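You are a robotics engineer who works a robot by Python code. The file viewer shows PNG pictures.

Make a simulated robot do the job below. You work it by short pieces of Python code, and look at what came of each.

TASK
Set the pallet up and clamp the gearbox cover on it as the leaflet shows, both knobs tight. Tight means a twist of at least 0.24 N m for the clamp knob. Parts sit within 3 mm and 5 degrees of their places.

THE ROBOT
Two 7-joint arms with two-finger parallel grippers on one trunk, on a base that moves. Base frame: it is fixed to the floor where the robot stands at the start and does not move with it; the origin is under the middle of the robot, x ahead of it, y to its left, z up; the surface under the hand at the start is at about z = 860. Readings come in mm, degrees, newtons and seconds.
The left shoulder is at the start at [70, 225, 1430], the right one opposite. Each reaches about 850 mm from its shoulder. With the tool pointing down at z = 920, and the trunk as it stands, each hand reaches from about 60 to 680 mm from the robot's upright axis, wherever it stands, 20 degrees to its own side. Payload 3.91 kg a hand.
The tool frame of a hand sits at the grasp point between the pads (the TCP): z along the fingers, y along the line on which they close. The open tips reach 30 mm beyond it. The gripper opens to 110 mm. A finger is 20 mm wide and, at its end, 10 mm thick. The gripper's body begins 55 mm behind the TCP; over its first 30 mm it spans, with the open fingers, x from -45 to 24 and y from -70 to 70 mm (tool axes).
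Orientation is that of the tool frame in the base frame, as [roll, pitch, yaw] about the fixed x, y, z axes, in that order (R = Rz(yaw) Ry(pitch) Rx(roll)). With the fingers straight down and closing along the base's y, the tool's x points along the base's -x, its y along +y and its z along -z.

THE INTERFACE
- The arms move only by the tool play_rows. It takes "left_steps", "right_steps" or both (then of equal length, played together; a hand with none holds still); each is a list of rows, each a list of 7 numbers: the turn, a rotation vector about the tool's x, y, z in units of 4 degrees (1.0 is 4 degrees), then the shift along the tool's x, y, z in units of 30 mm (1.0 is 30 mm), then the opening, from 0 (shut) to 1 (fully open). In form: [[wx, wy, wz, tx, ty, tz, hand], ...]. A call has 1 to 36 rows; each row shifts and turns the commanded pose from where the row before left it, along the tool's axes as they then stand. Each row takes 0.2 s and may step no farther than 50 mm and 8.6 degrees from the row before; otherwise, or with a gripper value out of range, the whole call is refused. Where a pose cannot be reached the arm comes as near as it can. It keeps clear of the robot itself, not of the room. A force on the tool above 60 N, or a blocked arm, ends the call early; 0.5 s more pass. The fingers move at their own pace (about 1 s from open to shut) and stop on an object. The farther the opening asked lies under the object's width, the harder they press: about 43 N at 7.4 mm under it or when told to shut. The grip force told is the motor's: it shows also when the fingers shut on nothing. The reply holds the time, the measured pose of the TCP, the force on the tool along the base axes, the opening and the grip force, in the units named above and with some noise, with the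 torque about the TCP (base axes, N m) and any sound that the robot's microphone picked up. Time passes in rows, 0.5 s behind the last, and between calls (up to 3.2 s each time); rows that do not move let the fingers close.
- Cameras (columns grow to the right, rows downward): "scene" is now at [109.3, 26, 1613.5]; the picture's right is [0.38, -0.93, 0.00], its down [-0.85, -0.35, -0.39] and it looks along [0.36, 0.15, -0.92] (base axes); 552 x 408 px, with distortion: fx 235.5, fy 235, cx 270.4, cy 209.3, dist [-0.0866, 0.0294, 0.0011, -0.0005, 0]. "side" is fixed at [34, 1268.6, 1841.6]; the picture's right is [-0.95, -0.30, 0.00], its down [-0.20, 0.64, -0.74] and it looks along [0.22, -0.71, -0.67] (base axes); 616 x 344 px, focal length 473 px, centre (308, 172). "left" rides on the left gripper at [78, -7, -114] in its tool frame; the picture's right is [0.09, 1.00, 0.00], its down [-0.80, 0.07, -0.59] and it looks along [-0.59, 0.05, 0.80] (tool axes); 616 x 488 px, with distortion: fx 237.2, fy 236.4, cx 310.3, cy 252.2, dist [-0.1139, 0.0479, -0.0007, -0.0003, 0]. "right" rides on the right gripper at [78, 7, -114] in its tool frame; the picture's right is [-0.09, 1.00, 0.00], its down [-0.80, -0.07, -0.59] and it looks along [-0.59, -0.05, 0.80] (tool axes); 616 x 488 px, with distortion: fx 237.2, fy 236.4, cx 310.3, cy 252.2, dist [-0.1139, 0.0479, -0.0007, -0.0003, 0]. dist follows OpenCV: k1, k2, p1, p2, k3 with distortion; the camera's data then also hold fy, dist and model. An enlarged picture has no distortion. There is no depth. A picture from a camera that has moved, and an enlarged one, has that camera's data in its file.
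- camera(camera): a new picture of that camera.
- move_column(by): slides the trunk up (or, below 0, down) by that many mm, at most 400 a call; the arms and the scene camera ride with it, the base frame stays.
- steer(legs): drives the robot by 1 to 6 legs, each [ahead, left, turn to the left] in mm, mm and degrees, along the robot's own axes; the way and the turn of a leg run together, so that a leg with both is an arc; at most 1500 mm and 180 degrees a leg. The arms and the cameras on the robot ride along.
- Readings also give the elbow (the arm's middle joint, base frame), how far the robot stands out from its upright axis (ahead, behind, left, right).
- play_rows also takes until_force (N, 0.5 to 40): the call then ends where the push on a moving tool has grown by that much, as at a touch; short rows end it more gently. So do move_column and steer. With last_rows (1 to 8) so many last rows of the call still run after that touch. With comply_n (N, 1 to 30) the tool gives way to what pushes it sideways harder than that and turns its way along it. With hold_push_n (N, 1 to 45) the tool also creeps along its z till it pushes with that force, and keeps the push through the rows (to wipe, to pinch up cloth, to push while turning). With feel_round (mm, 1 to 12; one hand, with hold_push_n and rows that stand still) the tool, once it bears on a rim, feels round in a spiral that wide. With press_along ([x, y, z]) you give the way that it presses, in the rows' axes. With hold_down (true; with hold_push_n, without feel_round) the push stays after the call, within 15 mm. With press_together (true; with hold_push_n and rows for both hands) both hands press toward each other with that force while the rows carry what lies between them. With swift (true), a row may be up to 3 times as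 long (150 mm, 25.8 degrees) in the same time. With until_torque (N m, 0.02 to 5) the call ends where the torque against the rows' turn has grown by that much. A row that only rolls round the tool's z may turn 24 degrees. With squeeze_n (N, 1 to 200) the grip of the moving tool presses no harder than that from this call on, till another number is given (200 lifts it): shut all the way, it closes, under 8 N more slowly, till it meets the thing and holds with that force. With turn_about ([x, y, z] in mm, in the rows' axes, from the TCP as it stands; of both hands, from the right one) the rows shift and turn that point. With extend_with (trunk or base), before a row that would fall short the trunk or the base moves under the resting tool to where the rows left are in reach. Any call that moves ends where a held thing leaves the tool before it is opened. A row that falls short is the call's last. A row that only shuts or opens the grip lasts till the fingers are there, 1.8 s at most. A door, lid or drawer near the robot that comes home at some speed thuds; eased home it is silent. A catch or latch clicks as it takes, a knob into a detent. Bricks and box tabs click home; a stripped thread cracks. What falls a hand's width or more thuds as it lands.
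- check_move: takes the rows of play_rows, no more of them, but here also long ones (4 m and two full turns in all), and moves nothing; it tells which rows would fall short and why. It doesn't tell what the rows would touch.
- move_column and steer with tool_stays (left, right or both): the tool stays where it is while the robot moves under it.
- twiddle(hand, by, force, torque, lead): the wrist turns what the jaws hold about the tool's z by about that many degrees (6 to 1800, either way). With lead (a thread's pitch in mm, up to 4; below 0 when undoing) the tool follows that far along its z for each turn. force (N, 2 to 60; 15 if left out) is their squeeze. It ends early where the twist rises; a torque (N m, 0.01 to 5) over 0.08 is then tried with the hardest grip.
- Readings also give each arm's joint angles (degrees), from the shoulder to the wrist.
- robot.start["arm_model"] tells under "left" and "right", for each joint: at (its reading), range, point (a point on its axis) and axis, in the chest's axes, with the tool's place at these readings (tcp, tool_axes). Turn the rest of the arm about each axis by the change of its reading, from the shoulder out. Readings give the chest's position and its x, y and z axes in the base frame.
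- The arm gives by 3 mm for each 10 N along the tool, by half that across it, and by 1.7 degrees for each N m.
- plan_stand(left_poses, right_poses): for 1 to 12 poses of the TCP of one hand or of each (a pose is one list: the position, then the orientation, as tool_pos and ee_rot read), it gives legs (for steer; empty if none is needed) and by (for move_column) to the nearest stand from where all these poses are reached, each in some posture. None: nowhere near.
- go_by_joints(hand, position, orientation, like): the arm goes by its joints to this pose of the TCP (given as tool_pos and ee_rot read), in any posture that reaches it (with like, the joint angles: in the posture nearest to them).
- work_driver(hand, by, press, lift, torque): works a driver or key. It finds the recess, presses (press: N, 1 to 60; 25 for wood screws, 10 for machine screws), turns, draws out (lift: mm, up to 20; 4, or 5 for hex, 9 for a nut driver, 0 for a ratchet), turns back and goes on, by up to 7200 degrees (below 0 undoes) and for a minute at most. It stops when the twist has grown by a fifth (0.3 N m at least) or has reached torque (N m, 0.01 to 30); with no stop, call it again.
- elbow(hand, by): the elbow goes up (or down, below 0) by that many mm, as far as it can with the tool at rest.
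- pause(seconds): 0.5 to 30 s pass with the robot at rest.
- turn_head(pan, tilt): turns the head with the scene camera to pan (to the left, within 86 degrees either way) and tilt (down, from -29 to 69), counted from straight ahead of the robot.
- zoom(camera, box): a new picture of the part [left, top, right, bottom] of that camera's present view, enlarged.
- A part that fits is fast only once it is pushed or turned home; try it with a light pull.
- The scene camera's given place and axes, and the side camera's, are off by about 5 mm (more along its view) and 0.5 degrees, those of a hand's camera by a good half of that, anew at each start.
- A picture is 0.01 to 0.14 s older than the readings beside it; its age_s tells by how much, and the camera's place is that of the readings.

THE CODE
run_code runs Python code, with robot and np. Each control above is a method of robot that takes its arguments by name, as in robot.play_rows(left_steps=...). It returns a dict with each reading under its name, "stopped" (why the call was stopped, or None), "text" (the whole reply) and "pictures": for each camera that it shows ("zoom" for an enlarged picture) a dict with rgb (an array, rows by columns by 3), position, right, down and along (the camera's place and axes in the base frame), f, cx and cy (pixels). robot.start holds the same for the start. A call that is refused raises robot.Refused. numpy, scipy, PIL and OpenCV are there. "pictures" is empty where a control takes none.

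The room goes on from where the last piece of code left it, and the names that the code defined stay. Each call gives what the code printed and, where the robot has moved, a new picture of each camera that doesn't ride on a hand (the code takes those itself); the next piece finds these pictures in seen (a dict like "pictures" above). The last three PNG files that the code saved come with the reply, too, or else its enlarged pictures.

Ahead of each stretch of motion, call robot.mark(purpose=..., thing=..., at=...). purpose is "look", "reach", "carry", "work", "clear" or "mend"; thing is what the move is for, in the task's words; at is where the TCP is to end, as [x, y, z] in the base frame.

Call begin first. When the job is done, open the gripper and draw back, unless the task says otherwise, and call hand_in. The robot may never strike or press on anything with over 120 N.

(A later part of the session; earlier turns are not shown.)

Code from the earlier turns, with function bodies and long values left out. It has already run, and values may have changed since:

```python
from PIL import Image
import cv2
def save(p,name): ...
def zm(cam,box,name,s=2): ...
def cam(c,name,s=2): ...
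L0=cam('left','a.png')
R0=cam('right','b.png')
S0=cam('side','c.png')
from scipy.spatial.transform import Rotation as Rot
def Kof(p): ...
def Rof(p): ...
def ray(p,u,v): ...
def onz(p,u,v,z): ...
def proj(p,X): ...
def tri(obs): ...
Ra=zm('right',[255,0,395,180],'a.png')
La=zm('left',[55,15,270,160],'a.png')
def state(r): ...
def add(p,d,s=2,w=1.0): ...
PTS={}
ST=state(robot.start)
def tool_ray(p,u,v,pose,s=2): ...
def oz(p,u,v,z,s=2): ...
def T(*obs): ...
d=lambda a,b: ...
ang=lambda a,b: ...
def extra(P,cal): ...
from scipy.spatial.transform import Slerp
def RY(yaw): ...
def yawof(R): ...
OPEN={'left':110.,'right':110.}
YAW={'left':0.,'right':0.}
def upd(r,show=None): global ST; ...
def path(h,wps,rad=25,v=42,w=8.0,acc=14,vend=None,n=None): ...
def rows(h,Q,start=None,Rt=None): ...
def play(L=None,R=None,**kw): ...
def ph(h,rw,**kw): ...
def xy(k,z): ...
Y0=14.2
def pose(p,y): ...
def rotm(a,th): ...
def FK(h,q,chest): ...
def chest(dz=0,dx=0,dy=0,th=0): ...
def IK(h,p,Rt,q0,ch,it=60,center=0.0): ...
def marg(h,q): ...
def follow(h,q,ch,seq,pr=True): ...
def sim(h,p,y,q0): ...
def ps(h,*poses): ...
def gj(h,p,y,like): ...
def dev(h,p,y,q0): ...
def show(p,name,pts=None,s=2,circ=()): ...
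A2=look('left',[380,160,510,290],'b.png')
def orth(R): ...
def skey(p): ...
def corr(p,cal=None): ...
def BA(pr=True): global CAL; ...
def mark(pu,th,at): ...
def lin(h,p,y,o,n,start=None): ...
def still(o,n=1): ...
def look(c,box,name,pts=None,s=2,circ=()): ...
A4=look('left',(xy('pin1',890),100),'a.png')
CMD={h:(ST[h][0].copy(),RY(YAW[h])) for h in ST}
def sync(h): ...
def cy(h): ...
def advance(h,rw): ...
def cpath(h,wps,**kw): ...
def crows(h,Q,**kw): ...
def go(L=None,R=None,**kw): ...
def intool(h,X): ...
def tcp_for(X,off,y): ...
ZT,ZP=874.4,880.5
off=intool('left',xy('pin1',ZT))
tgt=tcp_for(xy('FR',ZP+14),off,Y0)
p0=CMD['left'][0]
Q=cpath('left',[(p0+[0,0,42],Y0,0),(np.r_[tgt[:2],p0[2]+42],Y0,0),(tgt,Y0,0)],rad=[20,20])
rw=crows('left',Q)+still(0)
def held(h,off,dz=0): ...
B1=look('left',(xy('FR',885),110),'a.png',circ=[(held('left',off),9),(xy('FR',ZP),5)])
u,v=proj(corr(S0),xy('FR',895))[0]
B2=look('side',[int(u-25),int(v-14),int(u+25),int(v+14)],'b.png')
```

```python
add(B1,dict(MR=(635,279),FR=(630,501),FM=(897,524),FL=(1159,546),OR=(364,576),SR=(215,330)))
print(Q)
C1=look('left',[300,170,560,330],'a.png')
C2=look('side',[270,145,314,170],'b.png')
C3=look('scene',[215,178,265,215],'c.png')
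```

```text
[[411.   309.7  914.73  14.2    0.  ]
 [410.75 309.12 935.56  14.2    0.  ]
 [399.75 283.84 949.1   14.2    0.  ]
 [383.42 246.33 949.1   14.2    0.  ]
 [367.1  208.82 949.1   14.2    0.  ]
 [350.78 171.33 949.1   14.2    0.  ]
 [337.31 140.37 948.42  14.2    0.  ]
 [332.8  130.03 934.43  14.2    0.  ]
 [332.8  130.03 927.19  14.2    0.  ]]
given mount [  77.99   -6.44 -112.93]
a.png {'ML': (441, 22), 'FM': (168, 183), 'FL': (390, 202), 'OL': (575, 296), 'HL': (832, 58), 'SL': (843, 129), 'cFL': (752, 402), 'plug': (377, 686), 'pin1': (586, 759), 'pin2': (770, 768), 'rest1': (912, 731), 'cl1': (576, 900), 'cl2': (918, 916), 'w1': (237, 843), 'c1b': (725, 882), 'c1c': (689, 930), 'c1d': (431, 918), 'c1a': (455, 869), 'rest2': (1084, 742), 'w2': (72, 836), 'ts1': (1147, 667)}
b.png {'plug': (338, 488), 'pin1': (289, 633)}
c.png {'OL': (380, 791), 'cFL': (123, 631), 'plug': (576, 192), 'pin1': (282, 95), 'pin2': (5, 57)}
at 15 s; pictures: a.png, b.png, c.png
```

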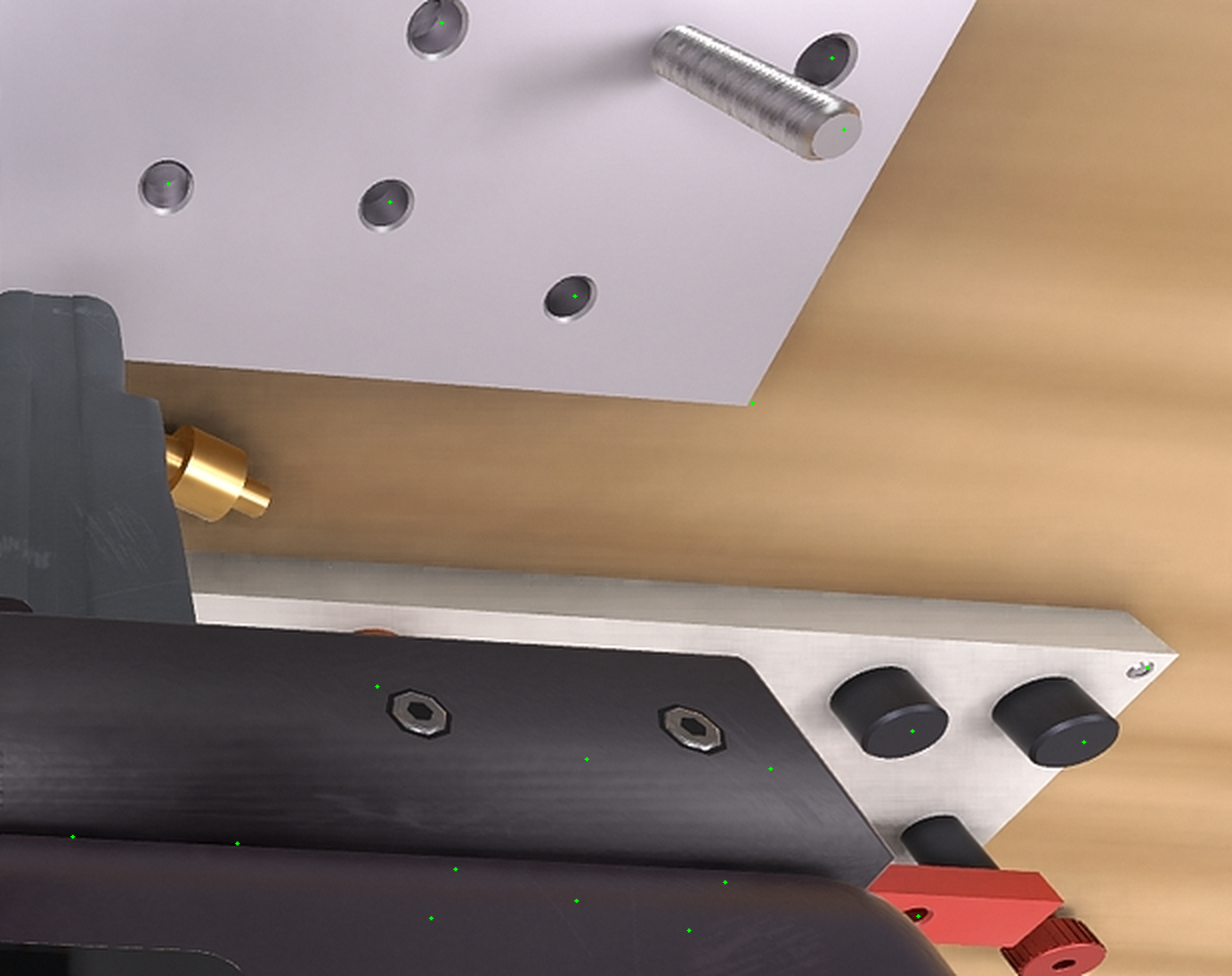

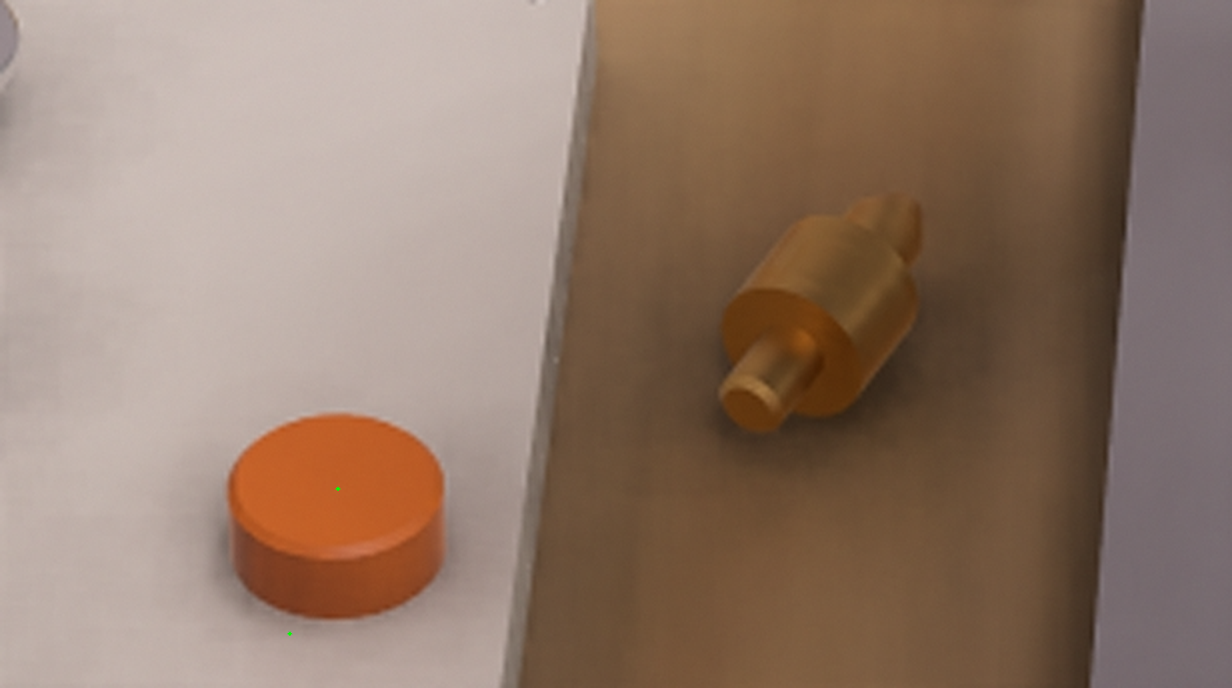

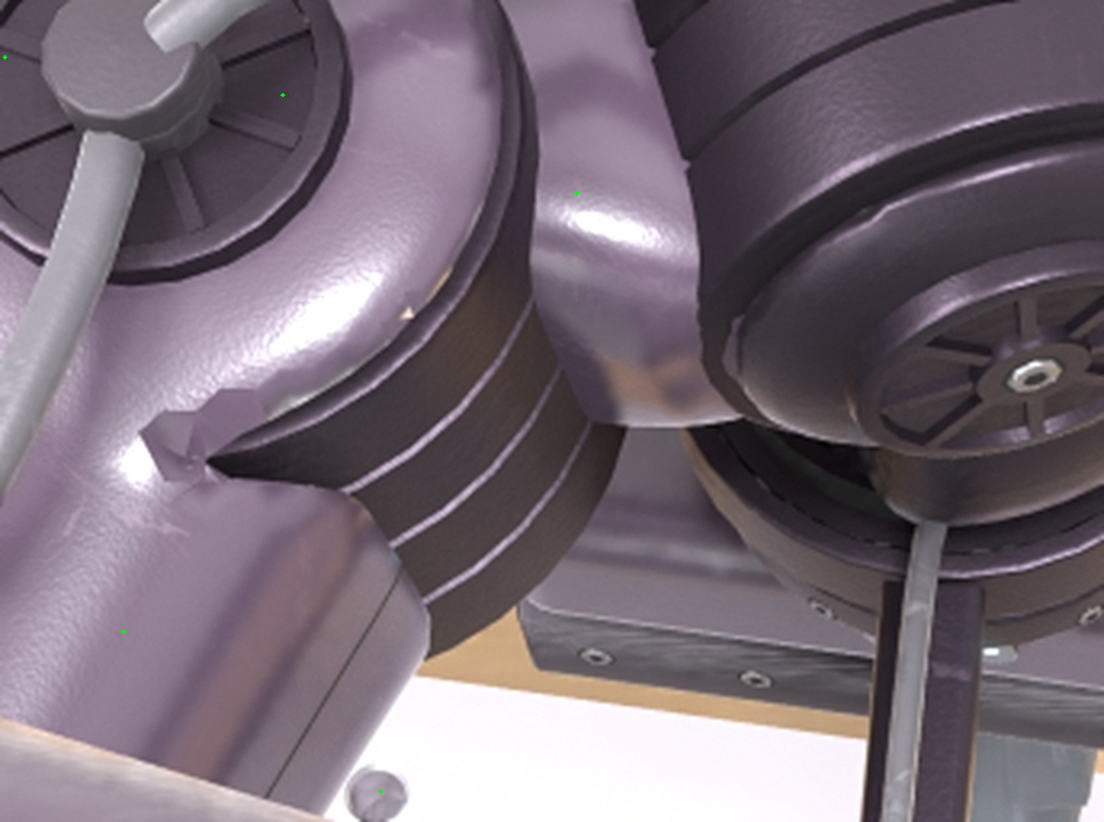

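```python
add(C1,dict(FM=(166,186),FL=(386,205),OL=(570,298),SL=(837,134),cFL=(748,406),rest1=(906,732),rest2=(1075,743)))
add(B2,dict(FR=(625,444),MR=(855,452),NR=(1085,461),FM=(615,641),NM=(1084,660))); add(C2,dict(plug=(336,483)))
BA()
for k in ('NL','NR','FL','FR','SL','SR','PH','pin2','rest1','rest2'): print(k,PTS[k])
print(oz(C2,749,407,869.3),oz(C2,788,352,869.3),oz(C2,850,279,869.3))
def cyl(c,a,r,n=40):
    a=a/np.linalg.norm(a); e1=np.cross(a,[0.3,0.1,1] if abs(a[2])<.9 else [1,0,0]); e1/=np.linalg.norm(e1); e2=np.cross(a,e1); t=np.linspace(0,2*np.pi,n+1)[:-1]
    return c+r*(np.outer(np.cos(t),e1)+np.outer(np.sin(t),e2))
def ov(p,name,X,s=2):
    im=np.array(Image.fromarray(np.asarray(p['rgb']).astype(np.uint8)).resize((p['rgb'].shape[1]*s,p['rgb'].shape[0]*s),Image.LANCZOS))
    for u,v in proj(corr(p),X)*s-.5:
        if abs(u)<1e4 and abs(v)<1e4: cv2.circle(im,(int(round(u*16)),int(round(v*16))),18,(0,255,255),-1,cv2.LINE_AA,4)
    Image.fromarray(im).save(name)
def pinpts(sh,a): # sh: centre of the shoulder face; a: toward the spigot
    return np.vstack([cyl(sh,a,9),cyl(sh-14*a,a,9),cyl(sh+9*a,a,3.8,20),cyl(sh-28*a,a,2.5,12)])
sh=oz(C2,788,352,869.3); a_=oz(C2,749,407,869.3)-oz(C2,850,279,869.3); a_/=np.linalg.norm(a_); print(sh,a_,np.degrees(np.arctan2(a_[1],a_[0])))
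C4=look('left',(sh,40),'c.png')
ov(C2,'a.png',pinpts(sh,a_)); ov(C4,'b.png',pinpts(sh,a_))
cam('right','c.png');
```

```text
rms 0.5145985940651188 max 4.054475802155691
left [-0.24  0.15 -0.27  0.04  0.08 -0.04]
right [-0.11  0.18  0.21  0.07  0.04 -0.03]
side [ 0.67 -0.75 -0.36 -0.65  0.14 -0.32]
scene [-0.93  2.75 -4.96 -0.35 -0.05 -0.54]
('left', array([343.7, 153.1, 947.9])) [-0.16  0.07  0.11  0.   -0.    0.12]
('left', array([ 344.6,  377.6, 1179.6])) [-0.06  0.38  0.02  0.06  0.04 -0.01]
('left', array([412.9, 309.4, 955.2])) [ 0.56 -0.23 -0.08 -0.04 -0.05 -0.08]
('left', array([414.4, 311.6, 906.1])) [-0.16 -0.16  0.15 -0.01 -0.    0.01]
('right', array([ 370.3,   64.6, 1082.6])) [-0.02 -0.02 -0.2  -0.    0.01  0.01]
NL [257.01 193.54 880.16]
NR [276.67 115.94 880.18]
FL [315.25 208.2  880.16]
FR [334.83 130.79 880.15]
SL [276.38 239.53 923.99]
SR [315.74  84.39 923.67]
PH [277.43  59.52 880.17]
pin2 [402.22 353.96 902.08]
rest1 [391.11 397.95 887.58]
rest2 [380.02 441.25 888.11]
[389.8  225.58 869.3 ] [388.55 215.28 869.3 ] [385.77 201.11 869.3 ]
[388.55 215.28 869.3 ] [0.16 0.99 0.  ] 80.63858977320766
given mount [  77.99   -6.44 -112.93]
at 15 s; pictures: a.png, b.png, c.png
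```

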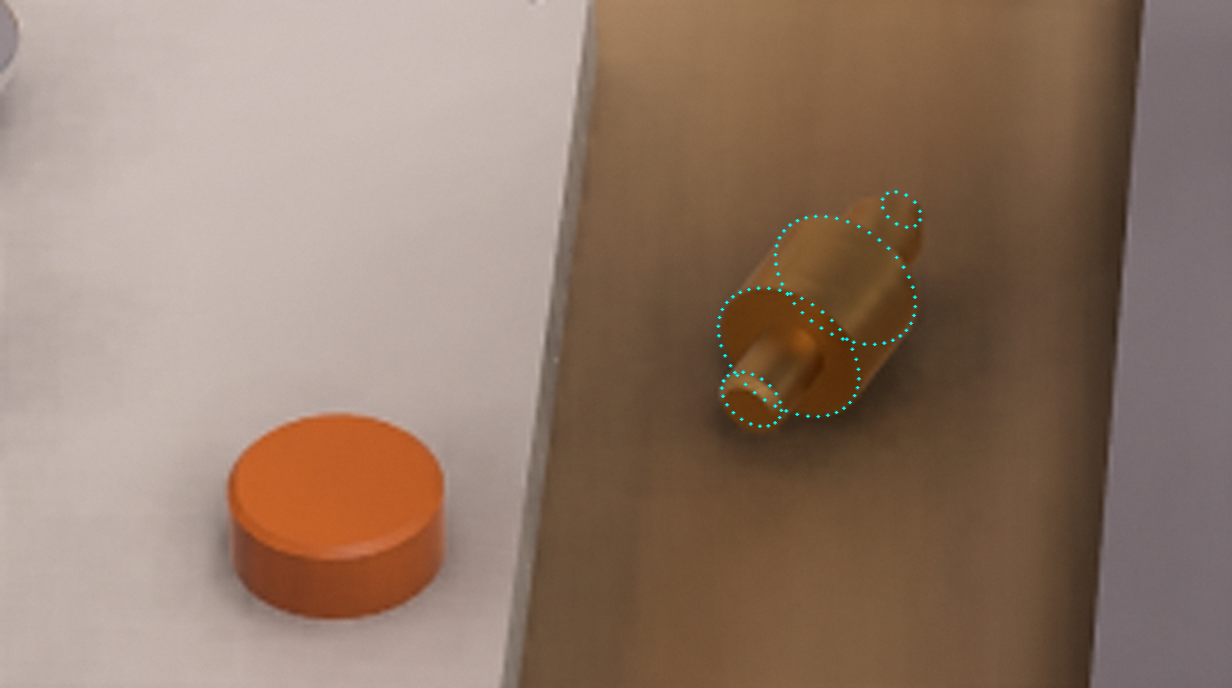

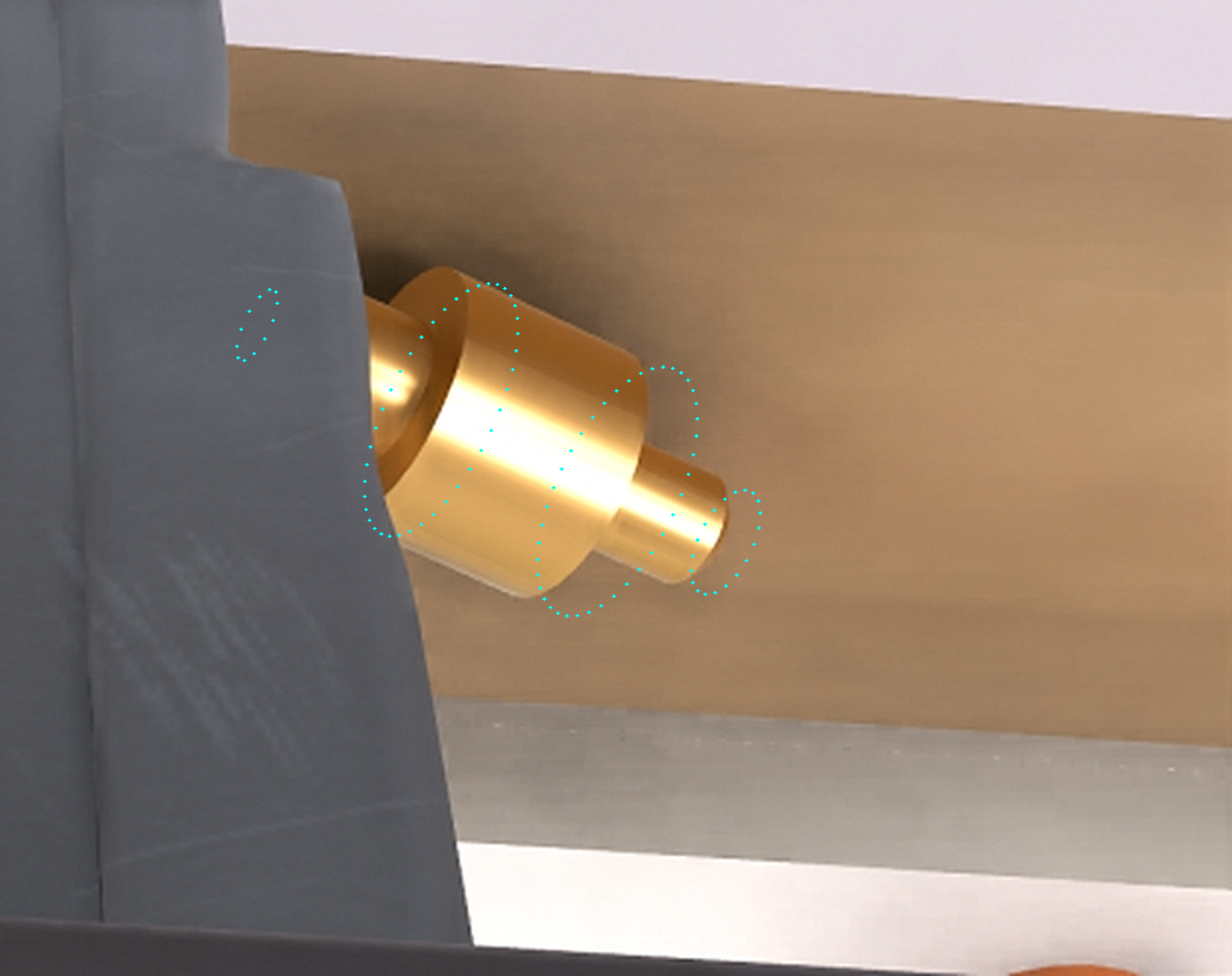

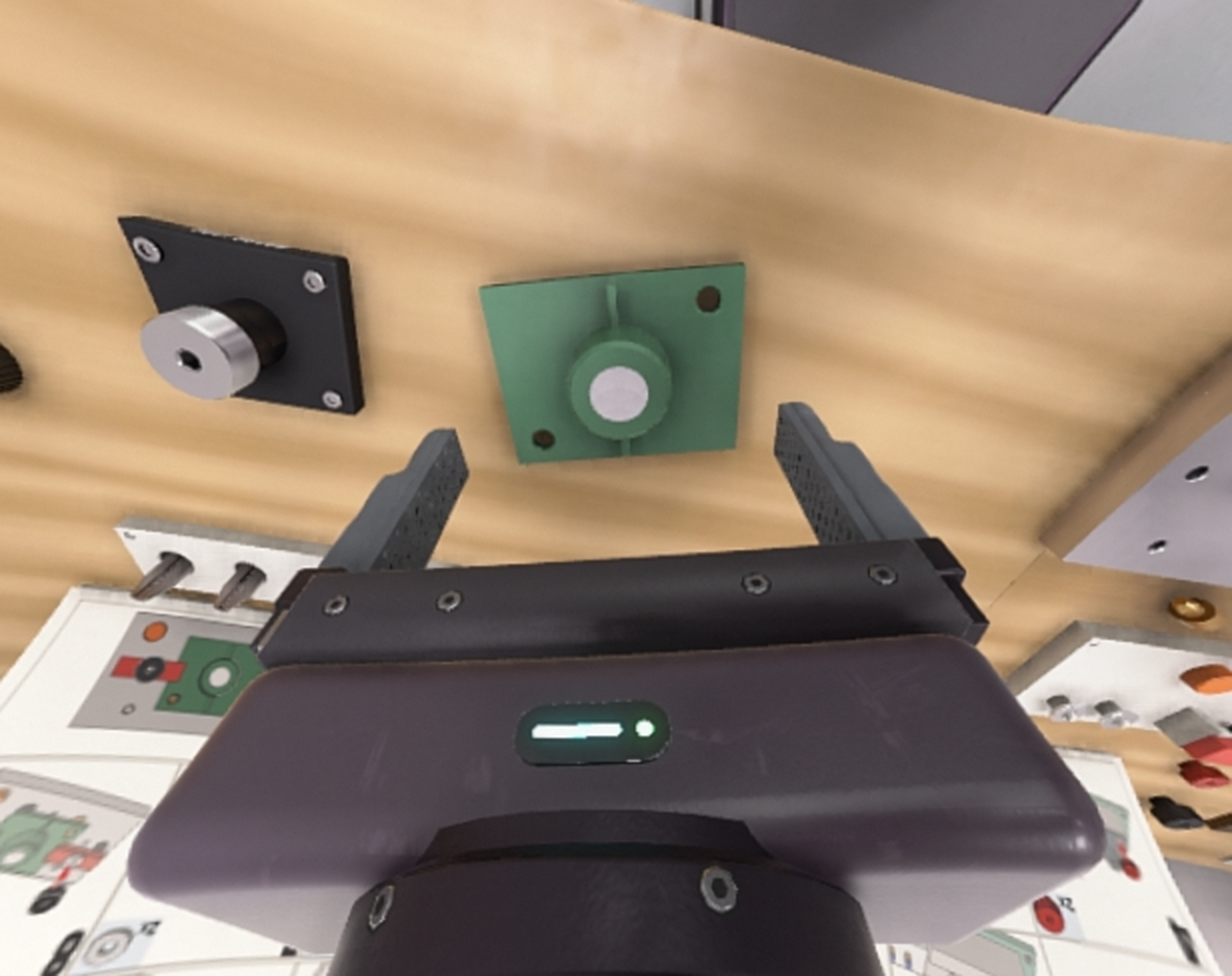

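```python
print(proj(corr(C4),[sh,sh-14*a_])*2)
sh,e=T((C4,569,474),(C2,789,352)); tp,e2=T((C4,393,393),(C2,846,280)); print(sh,e,tp,e2)
a_=sh-tp; a_[2]=0; a_/=np.linalg.norm(a_); print(np.degrees(np.arctan2(a_[1],a_[0])))
print('seam',T((La,53,81),(Ra,287,27)),'tray foot',T((A2,886,166),(C1,1125,611)),'tray top',T((A2,966,212),(C1,1180,655)))
U=np.array([np.cos(np.radians(90+Y0)),np.sin(np.radians(90+Y0)),0]); W=np.array([np.cos(np.radians(Y0)),np.sin(np.radians(Y0)),0]); CEN=(PTS['NL']+PTS['FR']+PTS['NR']+PTS['FL'])/4
uw=lambda X:np.array([(X-CEN)@U,(X-CEN)@W,X[2]])
for k in ('SL','SR','HL','PH','cFL','cFR','cNR','ts1','ts2','ts3','plug','pin2','cl1','cl2','w1','w2'): print(k,uw(PTS[k]))
print('pin',uw(sh-7*a_))
ov(C2,'a.png',pinpts(sh,a_)); ov(C4,'b.png',pinpts(sh,a_))
D1=look('right',[230,120,385,242],'c.png')
```

```text
[[615.31 491.1 ]
 [439.24 409.47]]
[389.44 212.76 867.11] [0.19, 0.19] [387.15 198.92 867.15] [0.21, 0.21]
80.60495425515545
seam (array([216.84,  28.63, 857.95]), [0.14, 0.14]) tray foot (array([354.65, 460.13, 858.62]), [0.15, 0.15]) tray top (array([354.54, 459.72, 875.18]), [0.12, 0.12])
SL [ 79.84   0.03 923.99]
SR [-80.21   0.13 923.67]
HL [106.    -0.04 880.16]
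PH [-94.92 -43.12 880.17]
cFL [125.09  65.15 880.19]
cFR [-125.03   65.35  880.17]
cNR [-124.97  -64.77  880.15]
ts1 [268.86 136.03 874.4 ]
ts2 [-29.03 136.12 873.72]
ts3 [-29.06 224.27 873.42]
plug [ 70.1  149.76 883.23]
pin2 [159.92 150.09 902.08]
cl1 [134.03 205.05 903.21]
cl2 [229.02 204.9  903.26]
w1 [ 44.91 205.28 890.36]
w2 [  0.23 205.33 890.49]
pin [ 19.75 100.26 867.11]
given mount [  79.19    7.38 -112.26]
c.png {'h1': (956, 232), 'h2': (317, 783), 'cc3': (226, 878), 'cc4': (54, 181), 'boss': (609, 610)}
at 15 s; pictures: a.png, b.png, c.png
```

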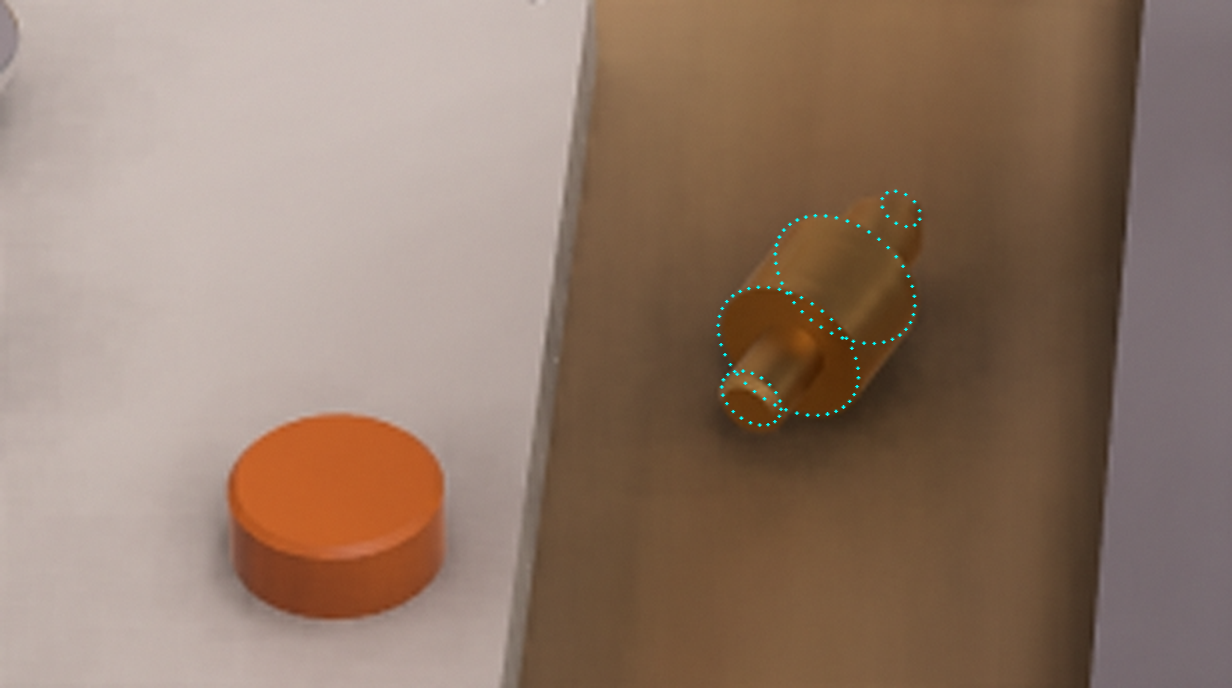

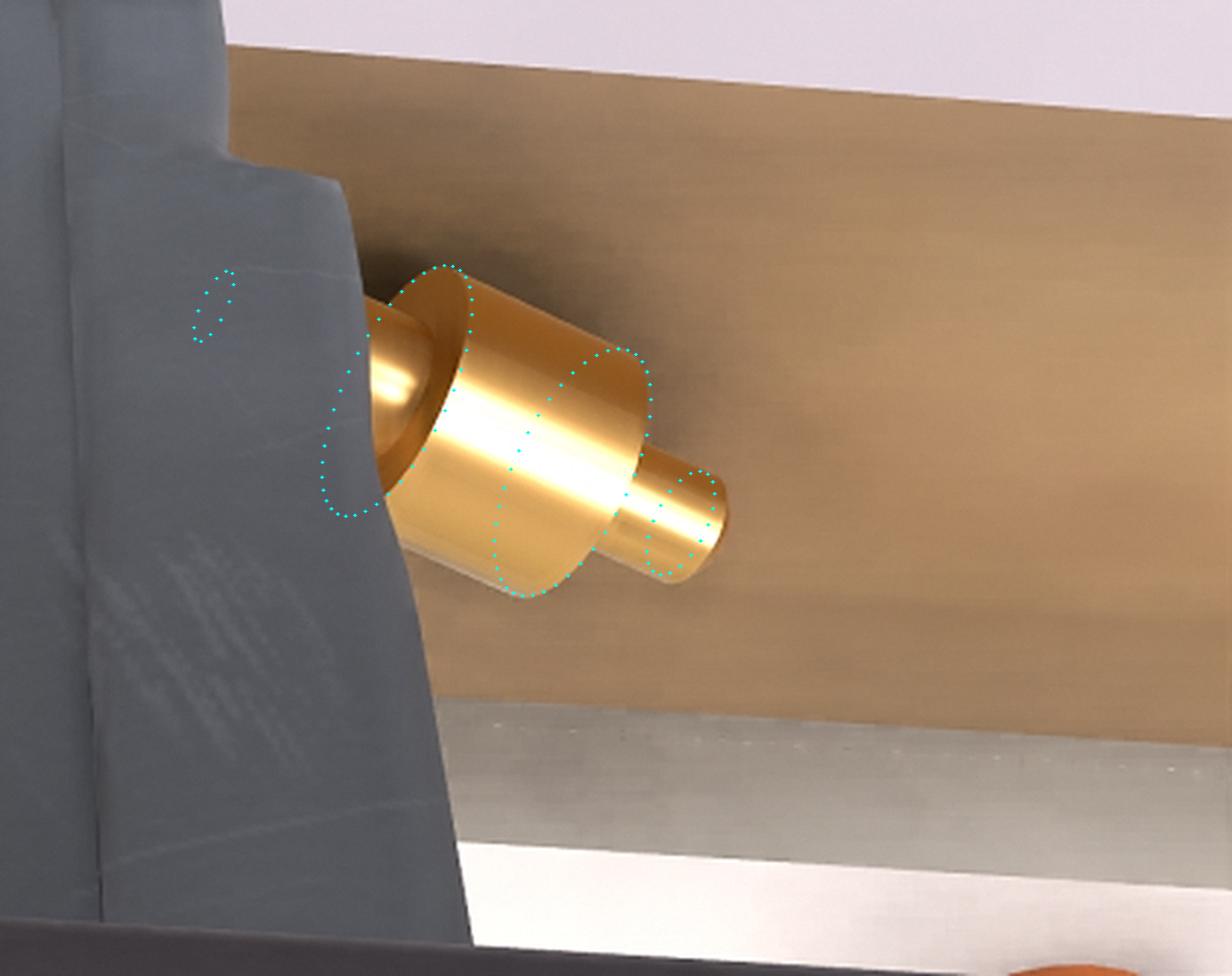

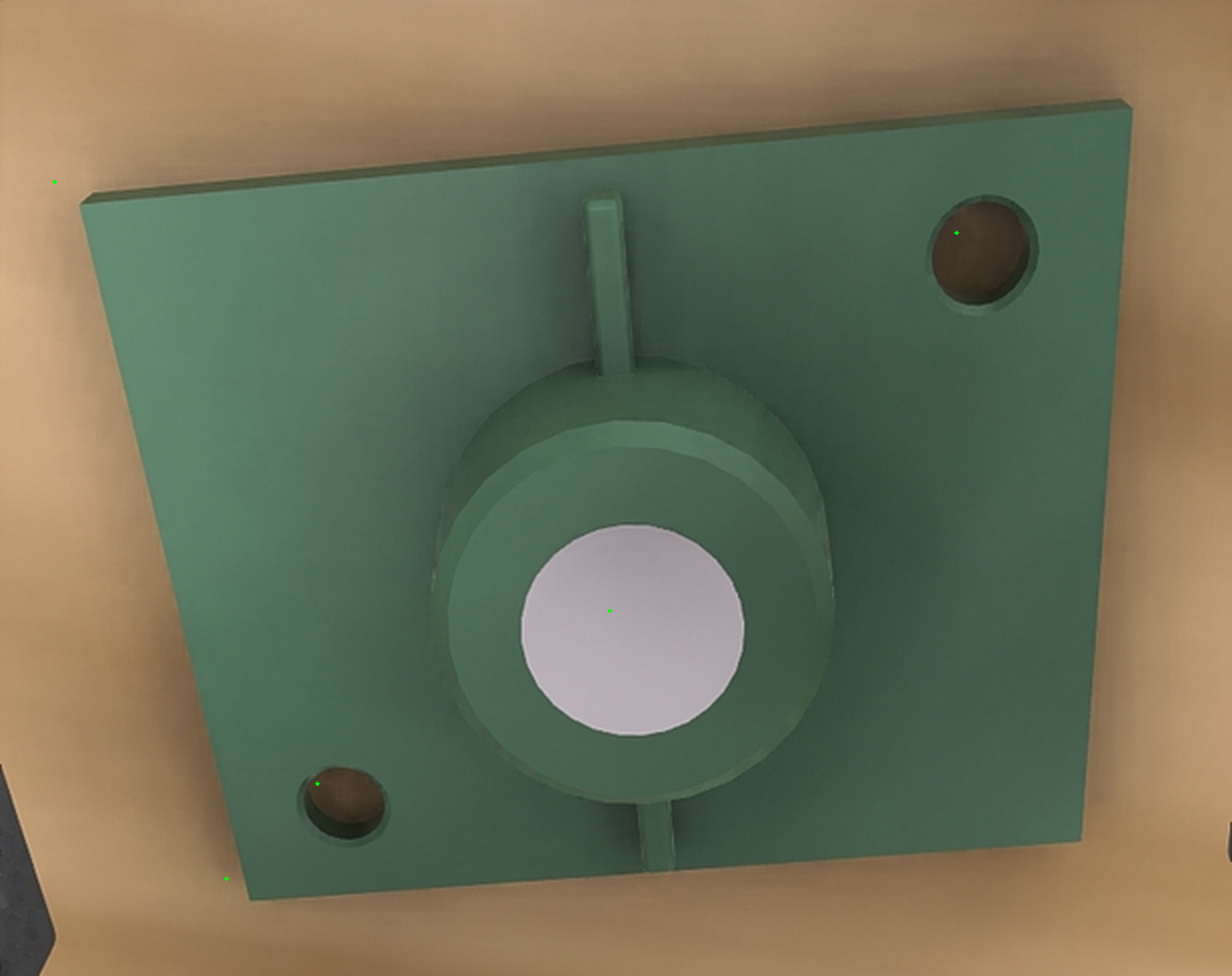

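```python
ZT,ZP,ZB=874.1,880.1,858.1
add(D1,dict(h1=(982,256),h2=(343,806),cc3=(250,900),cc4=(81,206),boss=(633,632)))
for u,v in [(493,368),(430,363),(400,378),(378,481),(325,487),(300,545),(272,640),(233,758)]:
    o,d_=tool_ray(A4,u,v,A4['pose']); print((u,v),o+d_*(8.5-o[0])/d_[0])
def Rtilt(a,al,sx):
    z=np.sin(np.radians(al))*a-np.cos(np.radians(al))*np.array([0,0,1.]); x=sx*(np.cos(np.radians(al))*a+np.sin(np.radians(al))*np.array([0,0,1.])); return np.c_[x,np.cross(z,x),z]
rng=np.random.default_rng(0)
def sols(h,p,R,n=14,ch=None):
    out=[]
    for i in range(n):
        q0=np.array([rng.uniform(-30,20),rng.uniform(0,40),rng.uniform(-60,30),90,rng.uniform(-70,70),rng.uniform(-100,-30),rng.uniform(-150,150)])
        q,e=IK(h,p,R,q0,ch or chest(),it=50,center=8)
        if e<1: out.append((round(marg(h,q)),np.round(q).tolist()))
    return sorted(out,reverse=True)[:3]
bc=sh-7*a_
for sx in (1,-1):
    R=Rtilt(a_,45,sx); print('pick',sx,sols('left',bc-28*R[:,2],R))
    for az in (-99,-76,-45,-15,14):
        b=np.array([np.cos(np.radians(az)),np.sin(np.radians(az)),0]); R=Rtilt(b,45,-sx); print('  place',az,sols('left',xy('FR',890)-28*R[:,2],R,8)[:2])
```

```text
(493, 368) [  8.5  -15.85  32.31]
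(430, 363) [  8.5  -22.98  32.33]
(400, 378) [  8.5  -25.81  27.95]
(378, 481) [  8.5  -25.06   5.15]
(325, 487) [  8.5  -29.89   3.27]
(300, 545) [  8.5  -30.35  -7.26]
(272, 640) [  8.5  -29.96 -21.79]
(233, 758) [  8.5  -29.88 -36.52]
pick 1 [(12, [20.0, 23.0, -68.0, 80.0, -2.0, -103.0, -39.0]), (12, [19.0, 23.0, -66.0, 80.0, -9.0, -103.0, -34.0]), (11, [25.0, 22.0, -83.0, 77.0, 37.0, -104.0, -67.0])]
  place -99 [(41, [53.0, 56.0, -106.0, 91.0, -27.0, 22.0, 21.0]), (27, [17.0, 50.0, -51.0, 87.0, -57.0, 9.0, 1.0])]
  place -76 [(45, [0.0, 56.0, -45.0, 99.0, -34.0, 3.0, 17.0]), (45, [-2.0, 55.0, -41.0, 99.0, -36.0, 2.0, 16.0])]
  place -45 [(31, [-35.0, 28.0, -9.0, 108.0, -28.0, -18.0, 7.0]), (30, [-36.0, 25.0, -7.0, 108.0, -30.0, -19.0, 5.0])]
  place -15 [(35, [18.0, 52.0, -100.0, 109.0, 46.0, -38.0, 47.0]), (34, [4.0, 51.0, -83.0, 110.0, 41.0, -34.0, 41.0])]
  place 14 [(33, [-33.0, 10.0, -39.0, 105.0, 51.0, -24.0, 7.0]), (33, [-33.0, 10.0, -39.0, 105.0, 50.0, -24.0, 6.0])]
pick -1 [(12, [22.0, 23.0, -72.0, 80.0, 9.0, -103.0, 133.0]), (12, [22.0, 23.0, -75.0, 80.0, 15.0, -103.0, 129.0]), (11, [25.0, 23.0, -81.0, 78.0, 32.0, -104.0, 116.0])]
  place -99 [(6, [40.0, 56.0, -87.0, 90.0, -37.0, 19.0, -166.0]), (2, [-0.0, -21.0, 24.0, 87.0, 57.0, -112.0, 1.0])]
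  place -76 [(24, [34.0, 63.0, -91.0, 101.0, -13.0, 7.0, -148.0]), (19, [21.0, 63.0, -75.0, 100.0, -20.0, 6.0, -153.0])]
  place -45 [(30, [42.0, 61.0, -117.0, 109.0, 23.0, -16.0, -129.0]), (24, [-10.0, 58.0, -54.0, 109.0, 2.0, -13.0, -148.0])]
  place -15 [(35, [27.0, 51.0, -111.0, 109.0, 49.0, -40.0, -129.0]), (28, [-6.0, 49.0, -71.0, 110.0, 38.0, -32.0, -144.0])]
  place 14 [(18, [58.0, 21.0, -129.0, 105.0, -51.0, -86.0, 7.0]), (17, [58.0, 22.0, -130.0, 105.0, -45.0, -86.0, 2.0])]
at 15 s; pictures: none, as the robot has not moved
```

```python
def path6(h,wps,rad=20,v=42,w=8.0,acc=12,n=None,start=None):
    t0,R0_=start or CMD[h]
    Rs=Rot.from_matrix([R0_]+[RY(x[1]) if np.ndim(x[1])==0 else x[1] for x in wps]); sl=Slerp(np.arange(len(Rs)),Rs)
    P=[np.r_[t0,0,OPEN[h]]]+[np.r_[x[0],i+1,x[2]] for i,x in enumerate(wps)]; D=[P[0]]
    for i in range(1,len(P)-1):
        a,b,c=P[i-1],P[i],P[i+1]; la=np.linalg.norm((b-a)[:3]); lc=np.linalg.norm((c-b)[:3]); ri=rad[i-1] if np.ndim(rad) else rad
        s=b+(a-b)*min(.5,ri/max(la,1e-6)); e=b+(c-b)*min(.5,ri/max(lc,1e-6))
        D+=list(np.linspace(D[-1],s,60)[1:])+[(1-t)**2*s+2*t*(1-t)*b+t*t*e for t in np.linspace(0,1,30)[1:]]
    D+=list(np.linspace(D[-1],P[-1],80)[1:]); D=np.array(D); RR=sl(np.clip(D[:,3],0,len(wps)))
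    da=np.degrees((RR[:-1].inv()*RR[1:]).magnitude()); dl=np.linalg.norm(np.diff(D[:,:3],axis=0),axis=1); ds=np.maximum(np.maximum(dl,da*v/w),1e-6)
    S=np.r_[0,np.cumsum(ds)]; sm=(S[1:]+S[:-1])/2; sp=np.minimum(v,np.minimum(np.sqrt(2*acc*sm),np.sqrt(2*acc*(S[-1]-sm))))
    Tm=np.r_[0,np.cumsum(ds/sp)]; N=n or max(1,int(np.ceil(Tm[-1]))); tt=np.linspace(0,Tm[-1],N+1)[1:]
    Q=np.stack([np.interp(tt,Tm,D[:,k]) for k in range(5)],1); RQ=sl(np.clip(Q[:,3],0,len(wps))).as_matrix()
    t,R=t0,R0_; out=[]
    for q,R2 in zip(Q,RQ):
        out.append([float(x) for x in np.r_[np.degrees(Rot.from_matrix(R.T@R2).as_rotvec())/4,R.T@(q[:3]-t)/30,np.clip(q[4]/110,0,1)]]); t,R=q[:3],R2
    return out
def chk(h,rw): print(len(rw),'rows:',robot.check_move(**{h+'_steps':rw})['text'])
dirv=lambda az:np.array([np.cos(np.radians(az)),np.sin(np.radians(az)),0])
Rp=Rtilt(dirv(82.5),40,1); tip=np.r_[(sh-4.5*a_)[:2],ZB+7.6]; Pp=tip-30*Rp[:,2]; print(Pp)
for hole in ('FR','NL'):
  for az in (-60,-45,-20,10):
    Rq=Rtilt(dirv(az),50,-1); Pq=xy(hole,ZP+9)-30*Rq[:,2]
    rw=path6('left',[(Pp+[0,0,30],Rp,26),(Pp,Rp,26),(Pp+[0,0,50],Rp,26),(Pq+[0,0,50],Rq,26),(Pq,Rq,26)],w=14,v=60,acc=100)
    print(hole,az,end=' '); chk('left',rw)
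t,R=ST['left']
G=look('side',[270,60,370,145],'a.png',pts={})
ov(G,'a.png',np.array([t+R@np.array([x,y,z]) for x in (-45,24) for y in (-70,70) for z in np.arange(-140,-54,5)]+[t+R@np.array([78,-7,-114])]))
```

```text
[386.18 189.2  888.68]
FR -60 18 rows: left hand would fall short: row 3, 4, 5, 6, 7, 8, 9, 10, 11, 12, 13, 14, 15 (row 3: the arm would meet the robot's body; short by 3.0 mm and 6.0 degrees; another posture of the arm reaches the last pose; with extend_with the robot looks for a place from which the rows are in reach)
FR -45 18 rows: left hand would fall short: row 3, 4, 5, 6, 7, 8, 9, 10, 11, 12, 13, 14 (row 3: the arm would meet the robot's body; short by 4.0 mm and 7.0 degrees; another posture of the arm reaches the last pose; with extend_with the robot looks for a place from which the rows are in reach)
FR -20 19 rows: left hand would fall short: row 3, 4, 5, 6, 7, 8, 9, 10, 11, 12, 13, 14 (row 3: the arm would meet the robot's body; short by 4.0 mm and 6.0 degrees; another posture of the arm reaches the last pose; with extend_with the robot looks for a place from which the rows are in reach)
FR 10 20 rows: left hand would fall short: row 3, 4, 5, 6, 7, 8, 9, 10, 11, 12, 13 (row 3: the arm would meet the robot's body; short by 4.0 mm and 7.0 degrees; another posture of the arm reaches the last pose; with extend_with the robot looks for a place from which the rows are in reach)
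NL -60 18 rows: left hand would fall short: row 3, 4, 5, 6, 7, 8, 9, 10, 11, 12, 13, 14, 15 (row 3: the arm would meet the robot's body; short by 3.0 mm and 6.0 degrees; another posture of the arm reaches the last pose; with extend_with the robot looks for a place from which the rows are in reach)
NL -45 18 rows: left hand would fall short: row 3, 4, 5, 6, 7, 8, 9, 10, 11, 12, 13, 14 (row 3: the arm would meet the robot's body; short by 4.0 mm and 7.0 degrees; another posture of the arm reaches the last pose; with extend_with the robot looks for a place from which the rows are in reach)
NL -20 19 rows: left hand would fall short: row 3, 4, 5, 6, 7, 8, 9, 10, 11, 12, 13, 14 (row 3: the arm would meet the robot's body; short by 4.0 mm and 6.0 degrees; another posture of the arm reaches the last pose; with extend_with the robot looks for a place from which the rows are in reach)
NL 10 20 rows: left hand would fall short: row 3, 4, 5, 6, 7, 8, 9, 10, 11, 12, 13 (row 3: the arm would meet the robot's body; short by 4.0 mm and 7.0 degrees; another posture of the arm reaches the last pose; with extend_with the robot looks for a place from which the rows are in reach)
at 15 s; pictures: scene, side, a.png
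```

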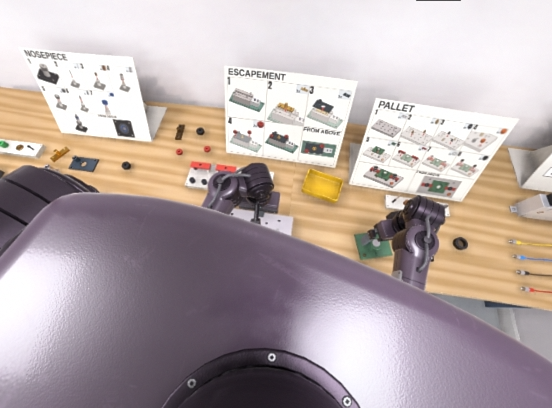

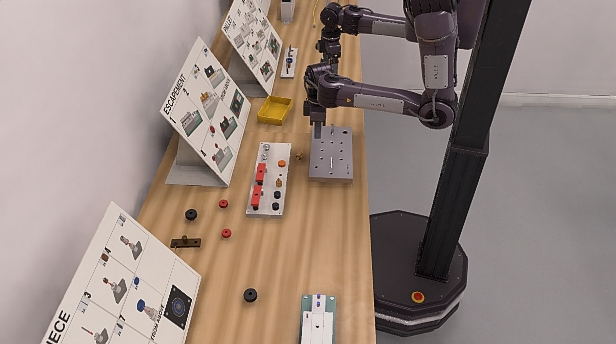

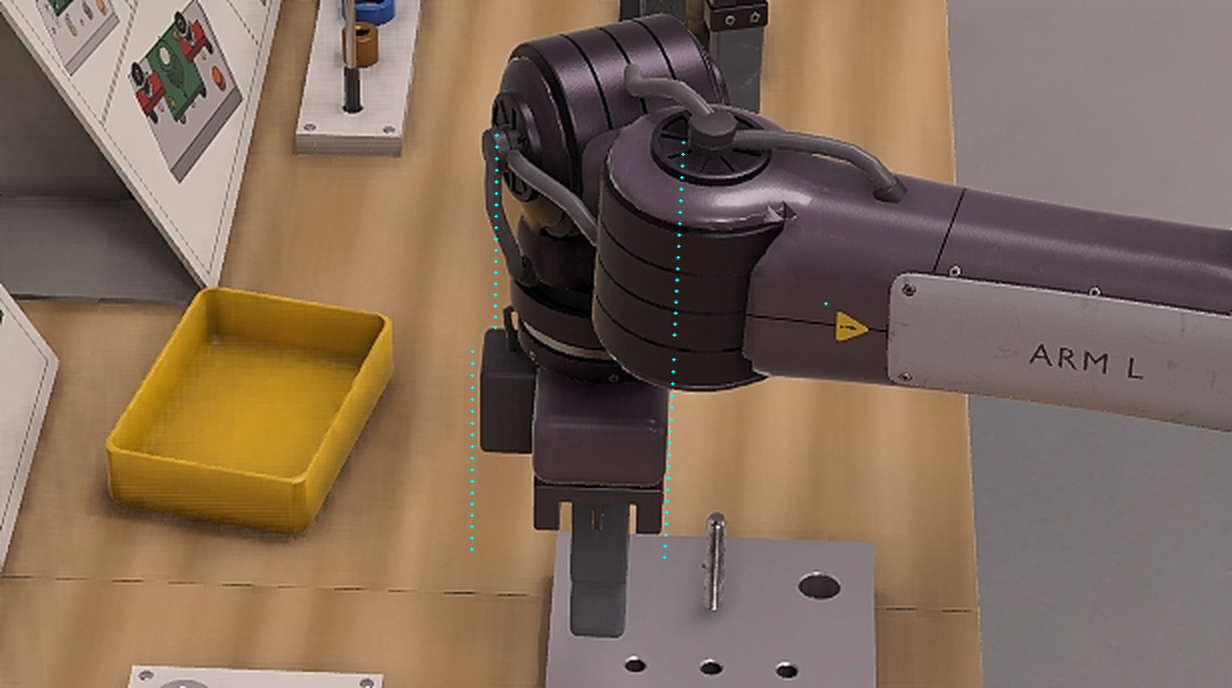

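```python
def poseR(p,R): return [float(x) for x in np.r_[p,Rot.from_matrix(R).as_euler('xyz',degrees=True)]]
for al in (30,35,40,45):
  for sx in (1,-1):
    R=Rtilt(dirv(82.5),al,sx); P=tip-30*R[:,2]
    print(al,sx,robot.plan_stand(left_poses=[poseR(P,R),poseR(P+[0,0,25],R)])['text'].replace('\n',' '))
for ymid in (-30,-60,-97):
    rw=path6('left',[([375,190,935],ymid,26),(Pp+[0,0,28],Rp,26),(Pp,Rp,26)]); chk('left',rw)
```

```text
30 1 legs: [] by: 0.0
30 -1 legs: [] by: 0.0
35 1 legs: [] by: 0.0
35 -1 legs: [] by: 0.0
40 1 legs: [] by: 0.0
40 -1 legs: [] by: 0.0
45 1 legs: [] by: 0.0
45 -1 legs: [] by: 0.0
20 rows: every row is in reach
20 rows: every row is in reach
23 rows: every row is in reach
at 15 s; pictures: scene, side
```

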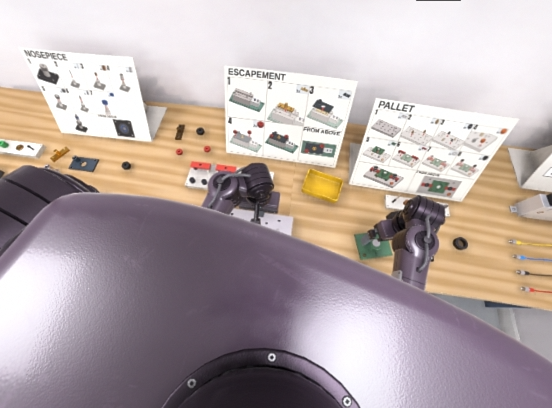

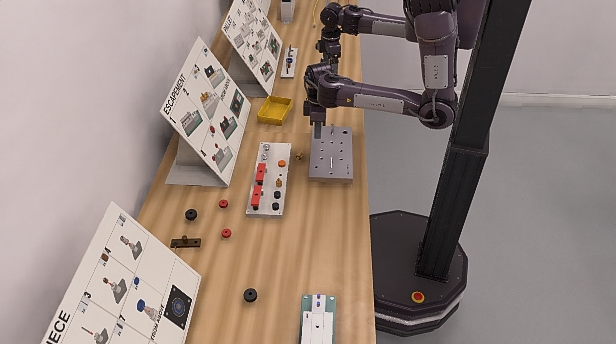

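```python
for hole in ('FR','NL'):
  for az in (-80,-60,-40,-10):
    Rq=Rtilt(dirv(az),50,-1); Pq=xy(hole,ZP+9)-30*Rq[:,2]
    rw=path6('left',[([375,190,935],-30,26),(Pp+[0,0,28],Rp,26),(Pp,Rp,26),(Pp+[0,0,40],Rp,26),(Pq+[0,0,40],Rq,26),(Pq,Rq,26)],w=10,v=40,acc=100,rad=[20,5,0.1,10,10])
    print(hole,az,end=' '); chk('left',rw)
```

```text
FR -80 25 rows: left hand would fall short: row 20, 21, 22, 23, 24, 25 (row 20: the arm would meet the robot's body; short by 3.0 mm and 5.0 degrees; another posture of the arm reaches the last pose; with extend_with the robot looks for a place from which the rows are in reach)
FR -60 25 rows: left hand would fall short: row 20 (row 20: the arm would meet the robot's body; short by 3.0 mm and 4.0 degrees; another posture of the arm reaches the last pose; with extend_with the robot looks for a place from which the rows are in reach)
FR -40 26 rows: every row is in reach
FR -10 27 rows: every row is in reach
NL -80 25 rows: left hand would fall short: row 20, 21, 22, 23, 24, 25 (row 20: the arm would meet the robot's body; short by 11.0 mm and 7.0 degrees; another posture of the arm reaches the last pose; with extend_with the robot looks for a place from which the rows are in reach)
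NL -60 25 rows: left hand would fall short: row 20 (row 20: the arm would meet the robot's body; short by 11.0 mm and 7.0 degrees; another posture of the arm reaches the last pose; with extend_with the robot looks for a place from which the rows are in reach)
NL -40 26 rows: every row is in reach
NL -10 28 rows: every row is in reach
at 15 s; pictures: scene, side
```

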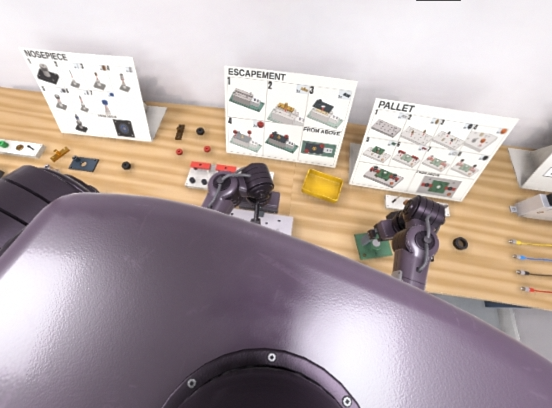

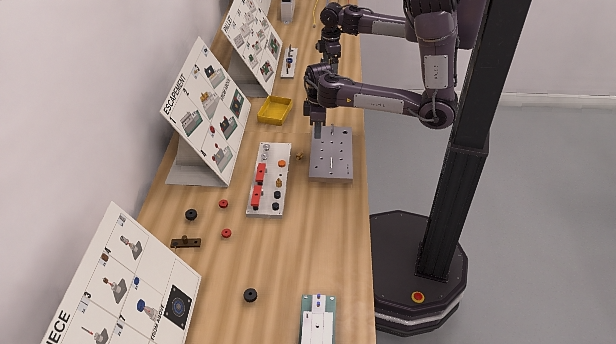

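```python
OPEN['left']=26
rw=path6('left',[([375,190,937],-30,26),(Pp+[0,0,27],Rp,26)])+still(26,2); chk('left',rw)
mark('mend','locating pin',Pp)
go(L=rw,squeeze_n=200)
E1=look('left',(bc,90),'a.png'); ov(E1,'a.png',np.vstack([pinpts(sh,a_),[PTS['OL'],PTS['cFL'],PTS['plug']]]))
look('side',[270,90,370,175],'b.png',pts={});
```

```text
21 rows: every row is in reach
t 20.4 left [385.  190.5 915. ] yaw -97.6 lean [ 4.9  36.42] F [-0.3, 0.1, 0.6] T [0.0, -0.01, 0.02] w 26.0 0.0 q [14.2, 25.1, -56.4, 89.5, -11.4, -105.3, -36.2]
left_mean force : [-0.39, -0.46, 0.38]
right_mean force : [0.07, -0.04, 0.56]
left joints allow a turn about the tool's z of : [180.0, 0.0]
  err left [-1.18  1.3  -0.68]
given mount [  78.6    -6.18 -114.04]
a.png {'FM': (59, 849), 'ts2': (1042, 795)}
at 20 s; pictures: scene, side, a.png, b.png
```

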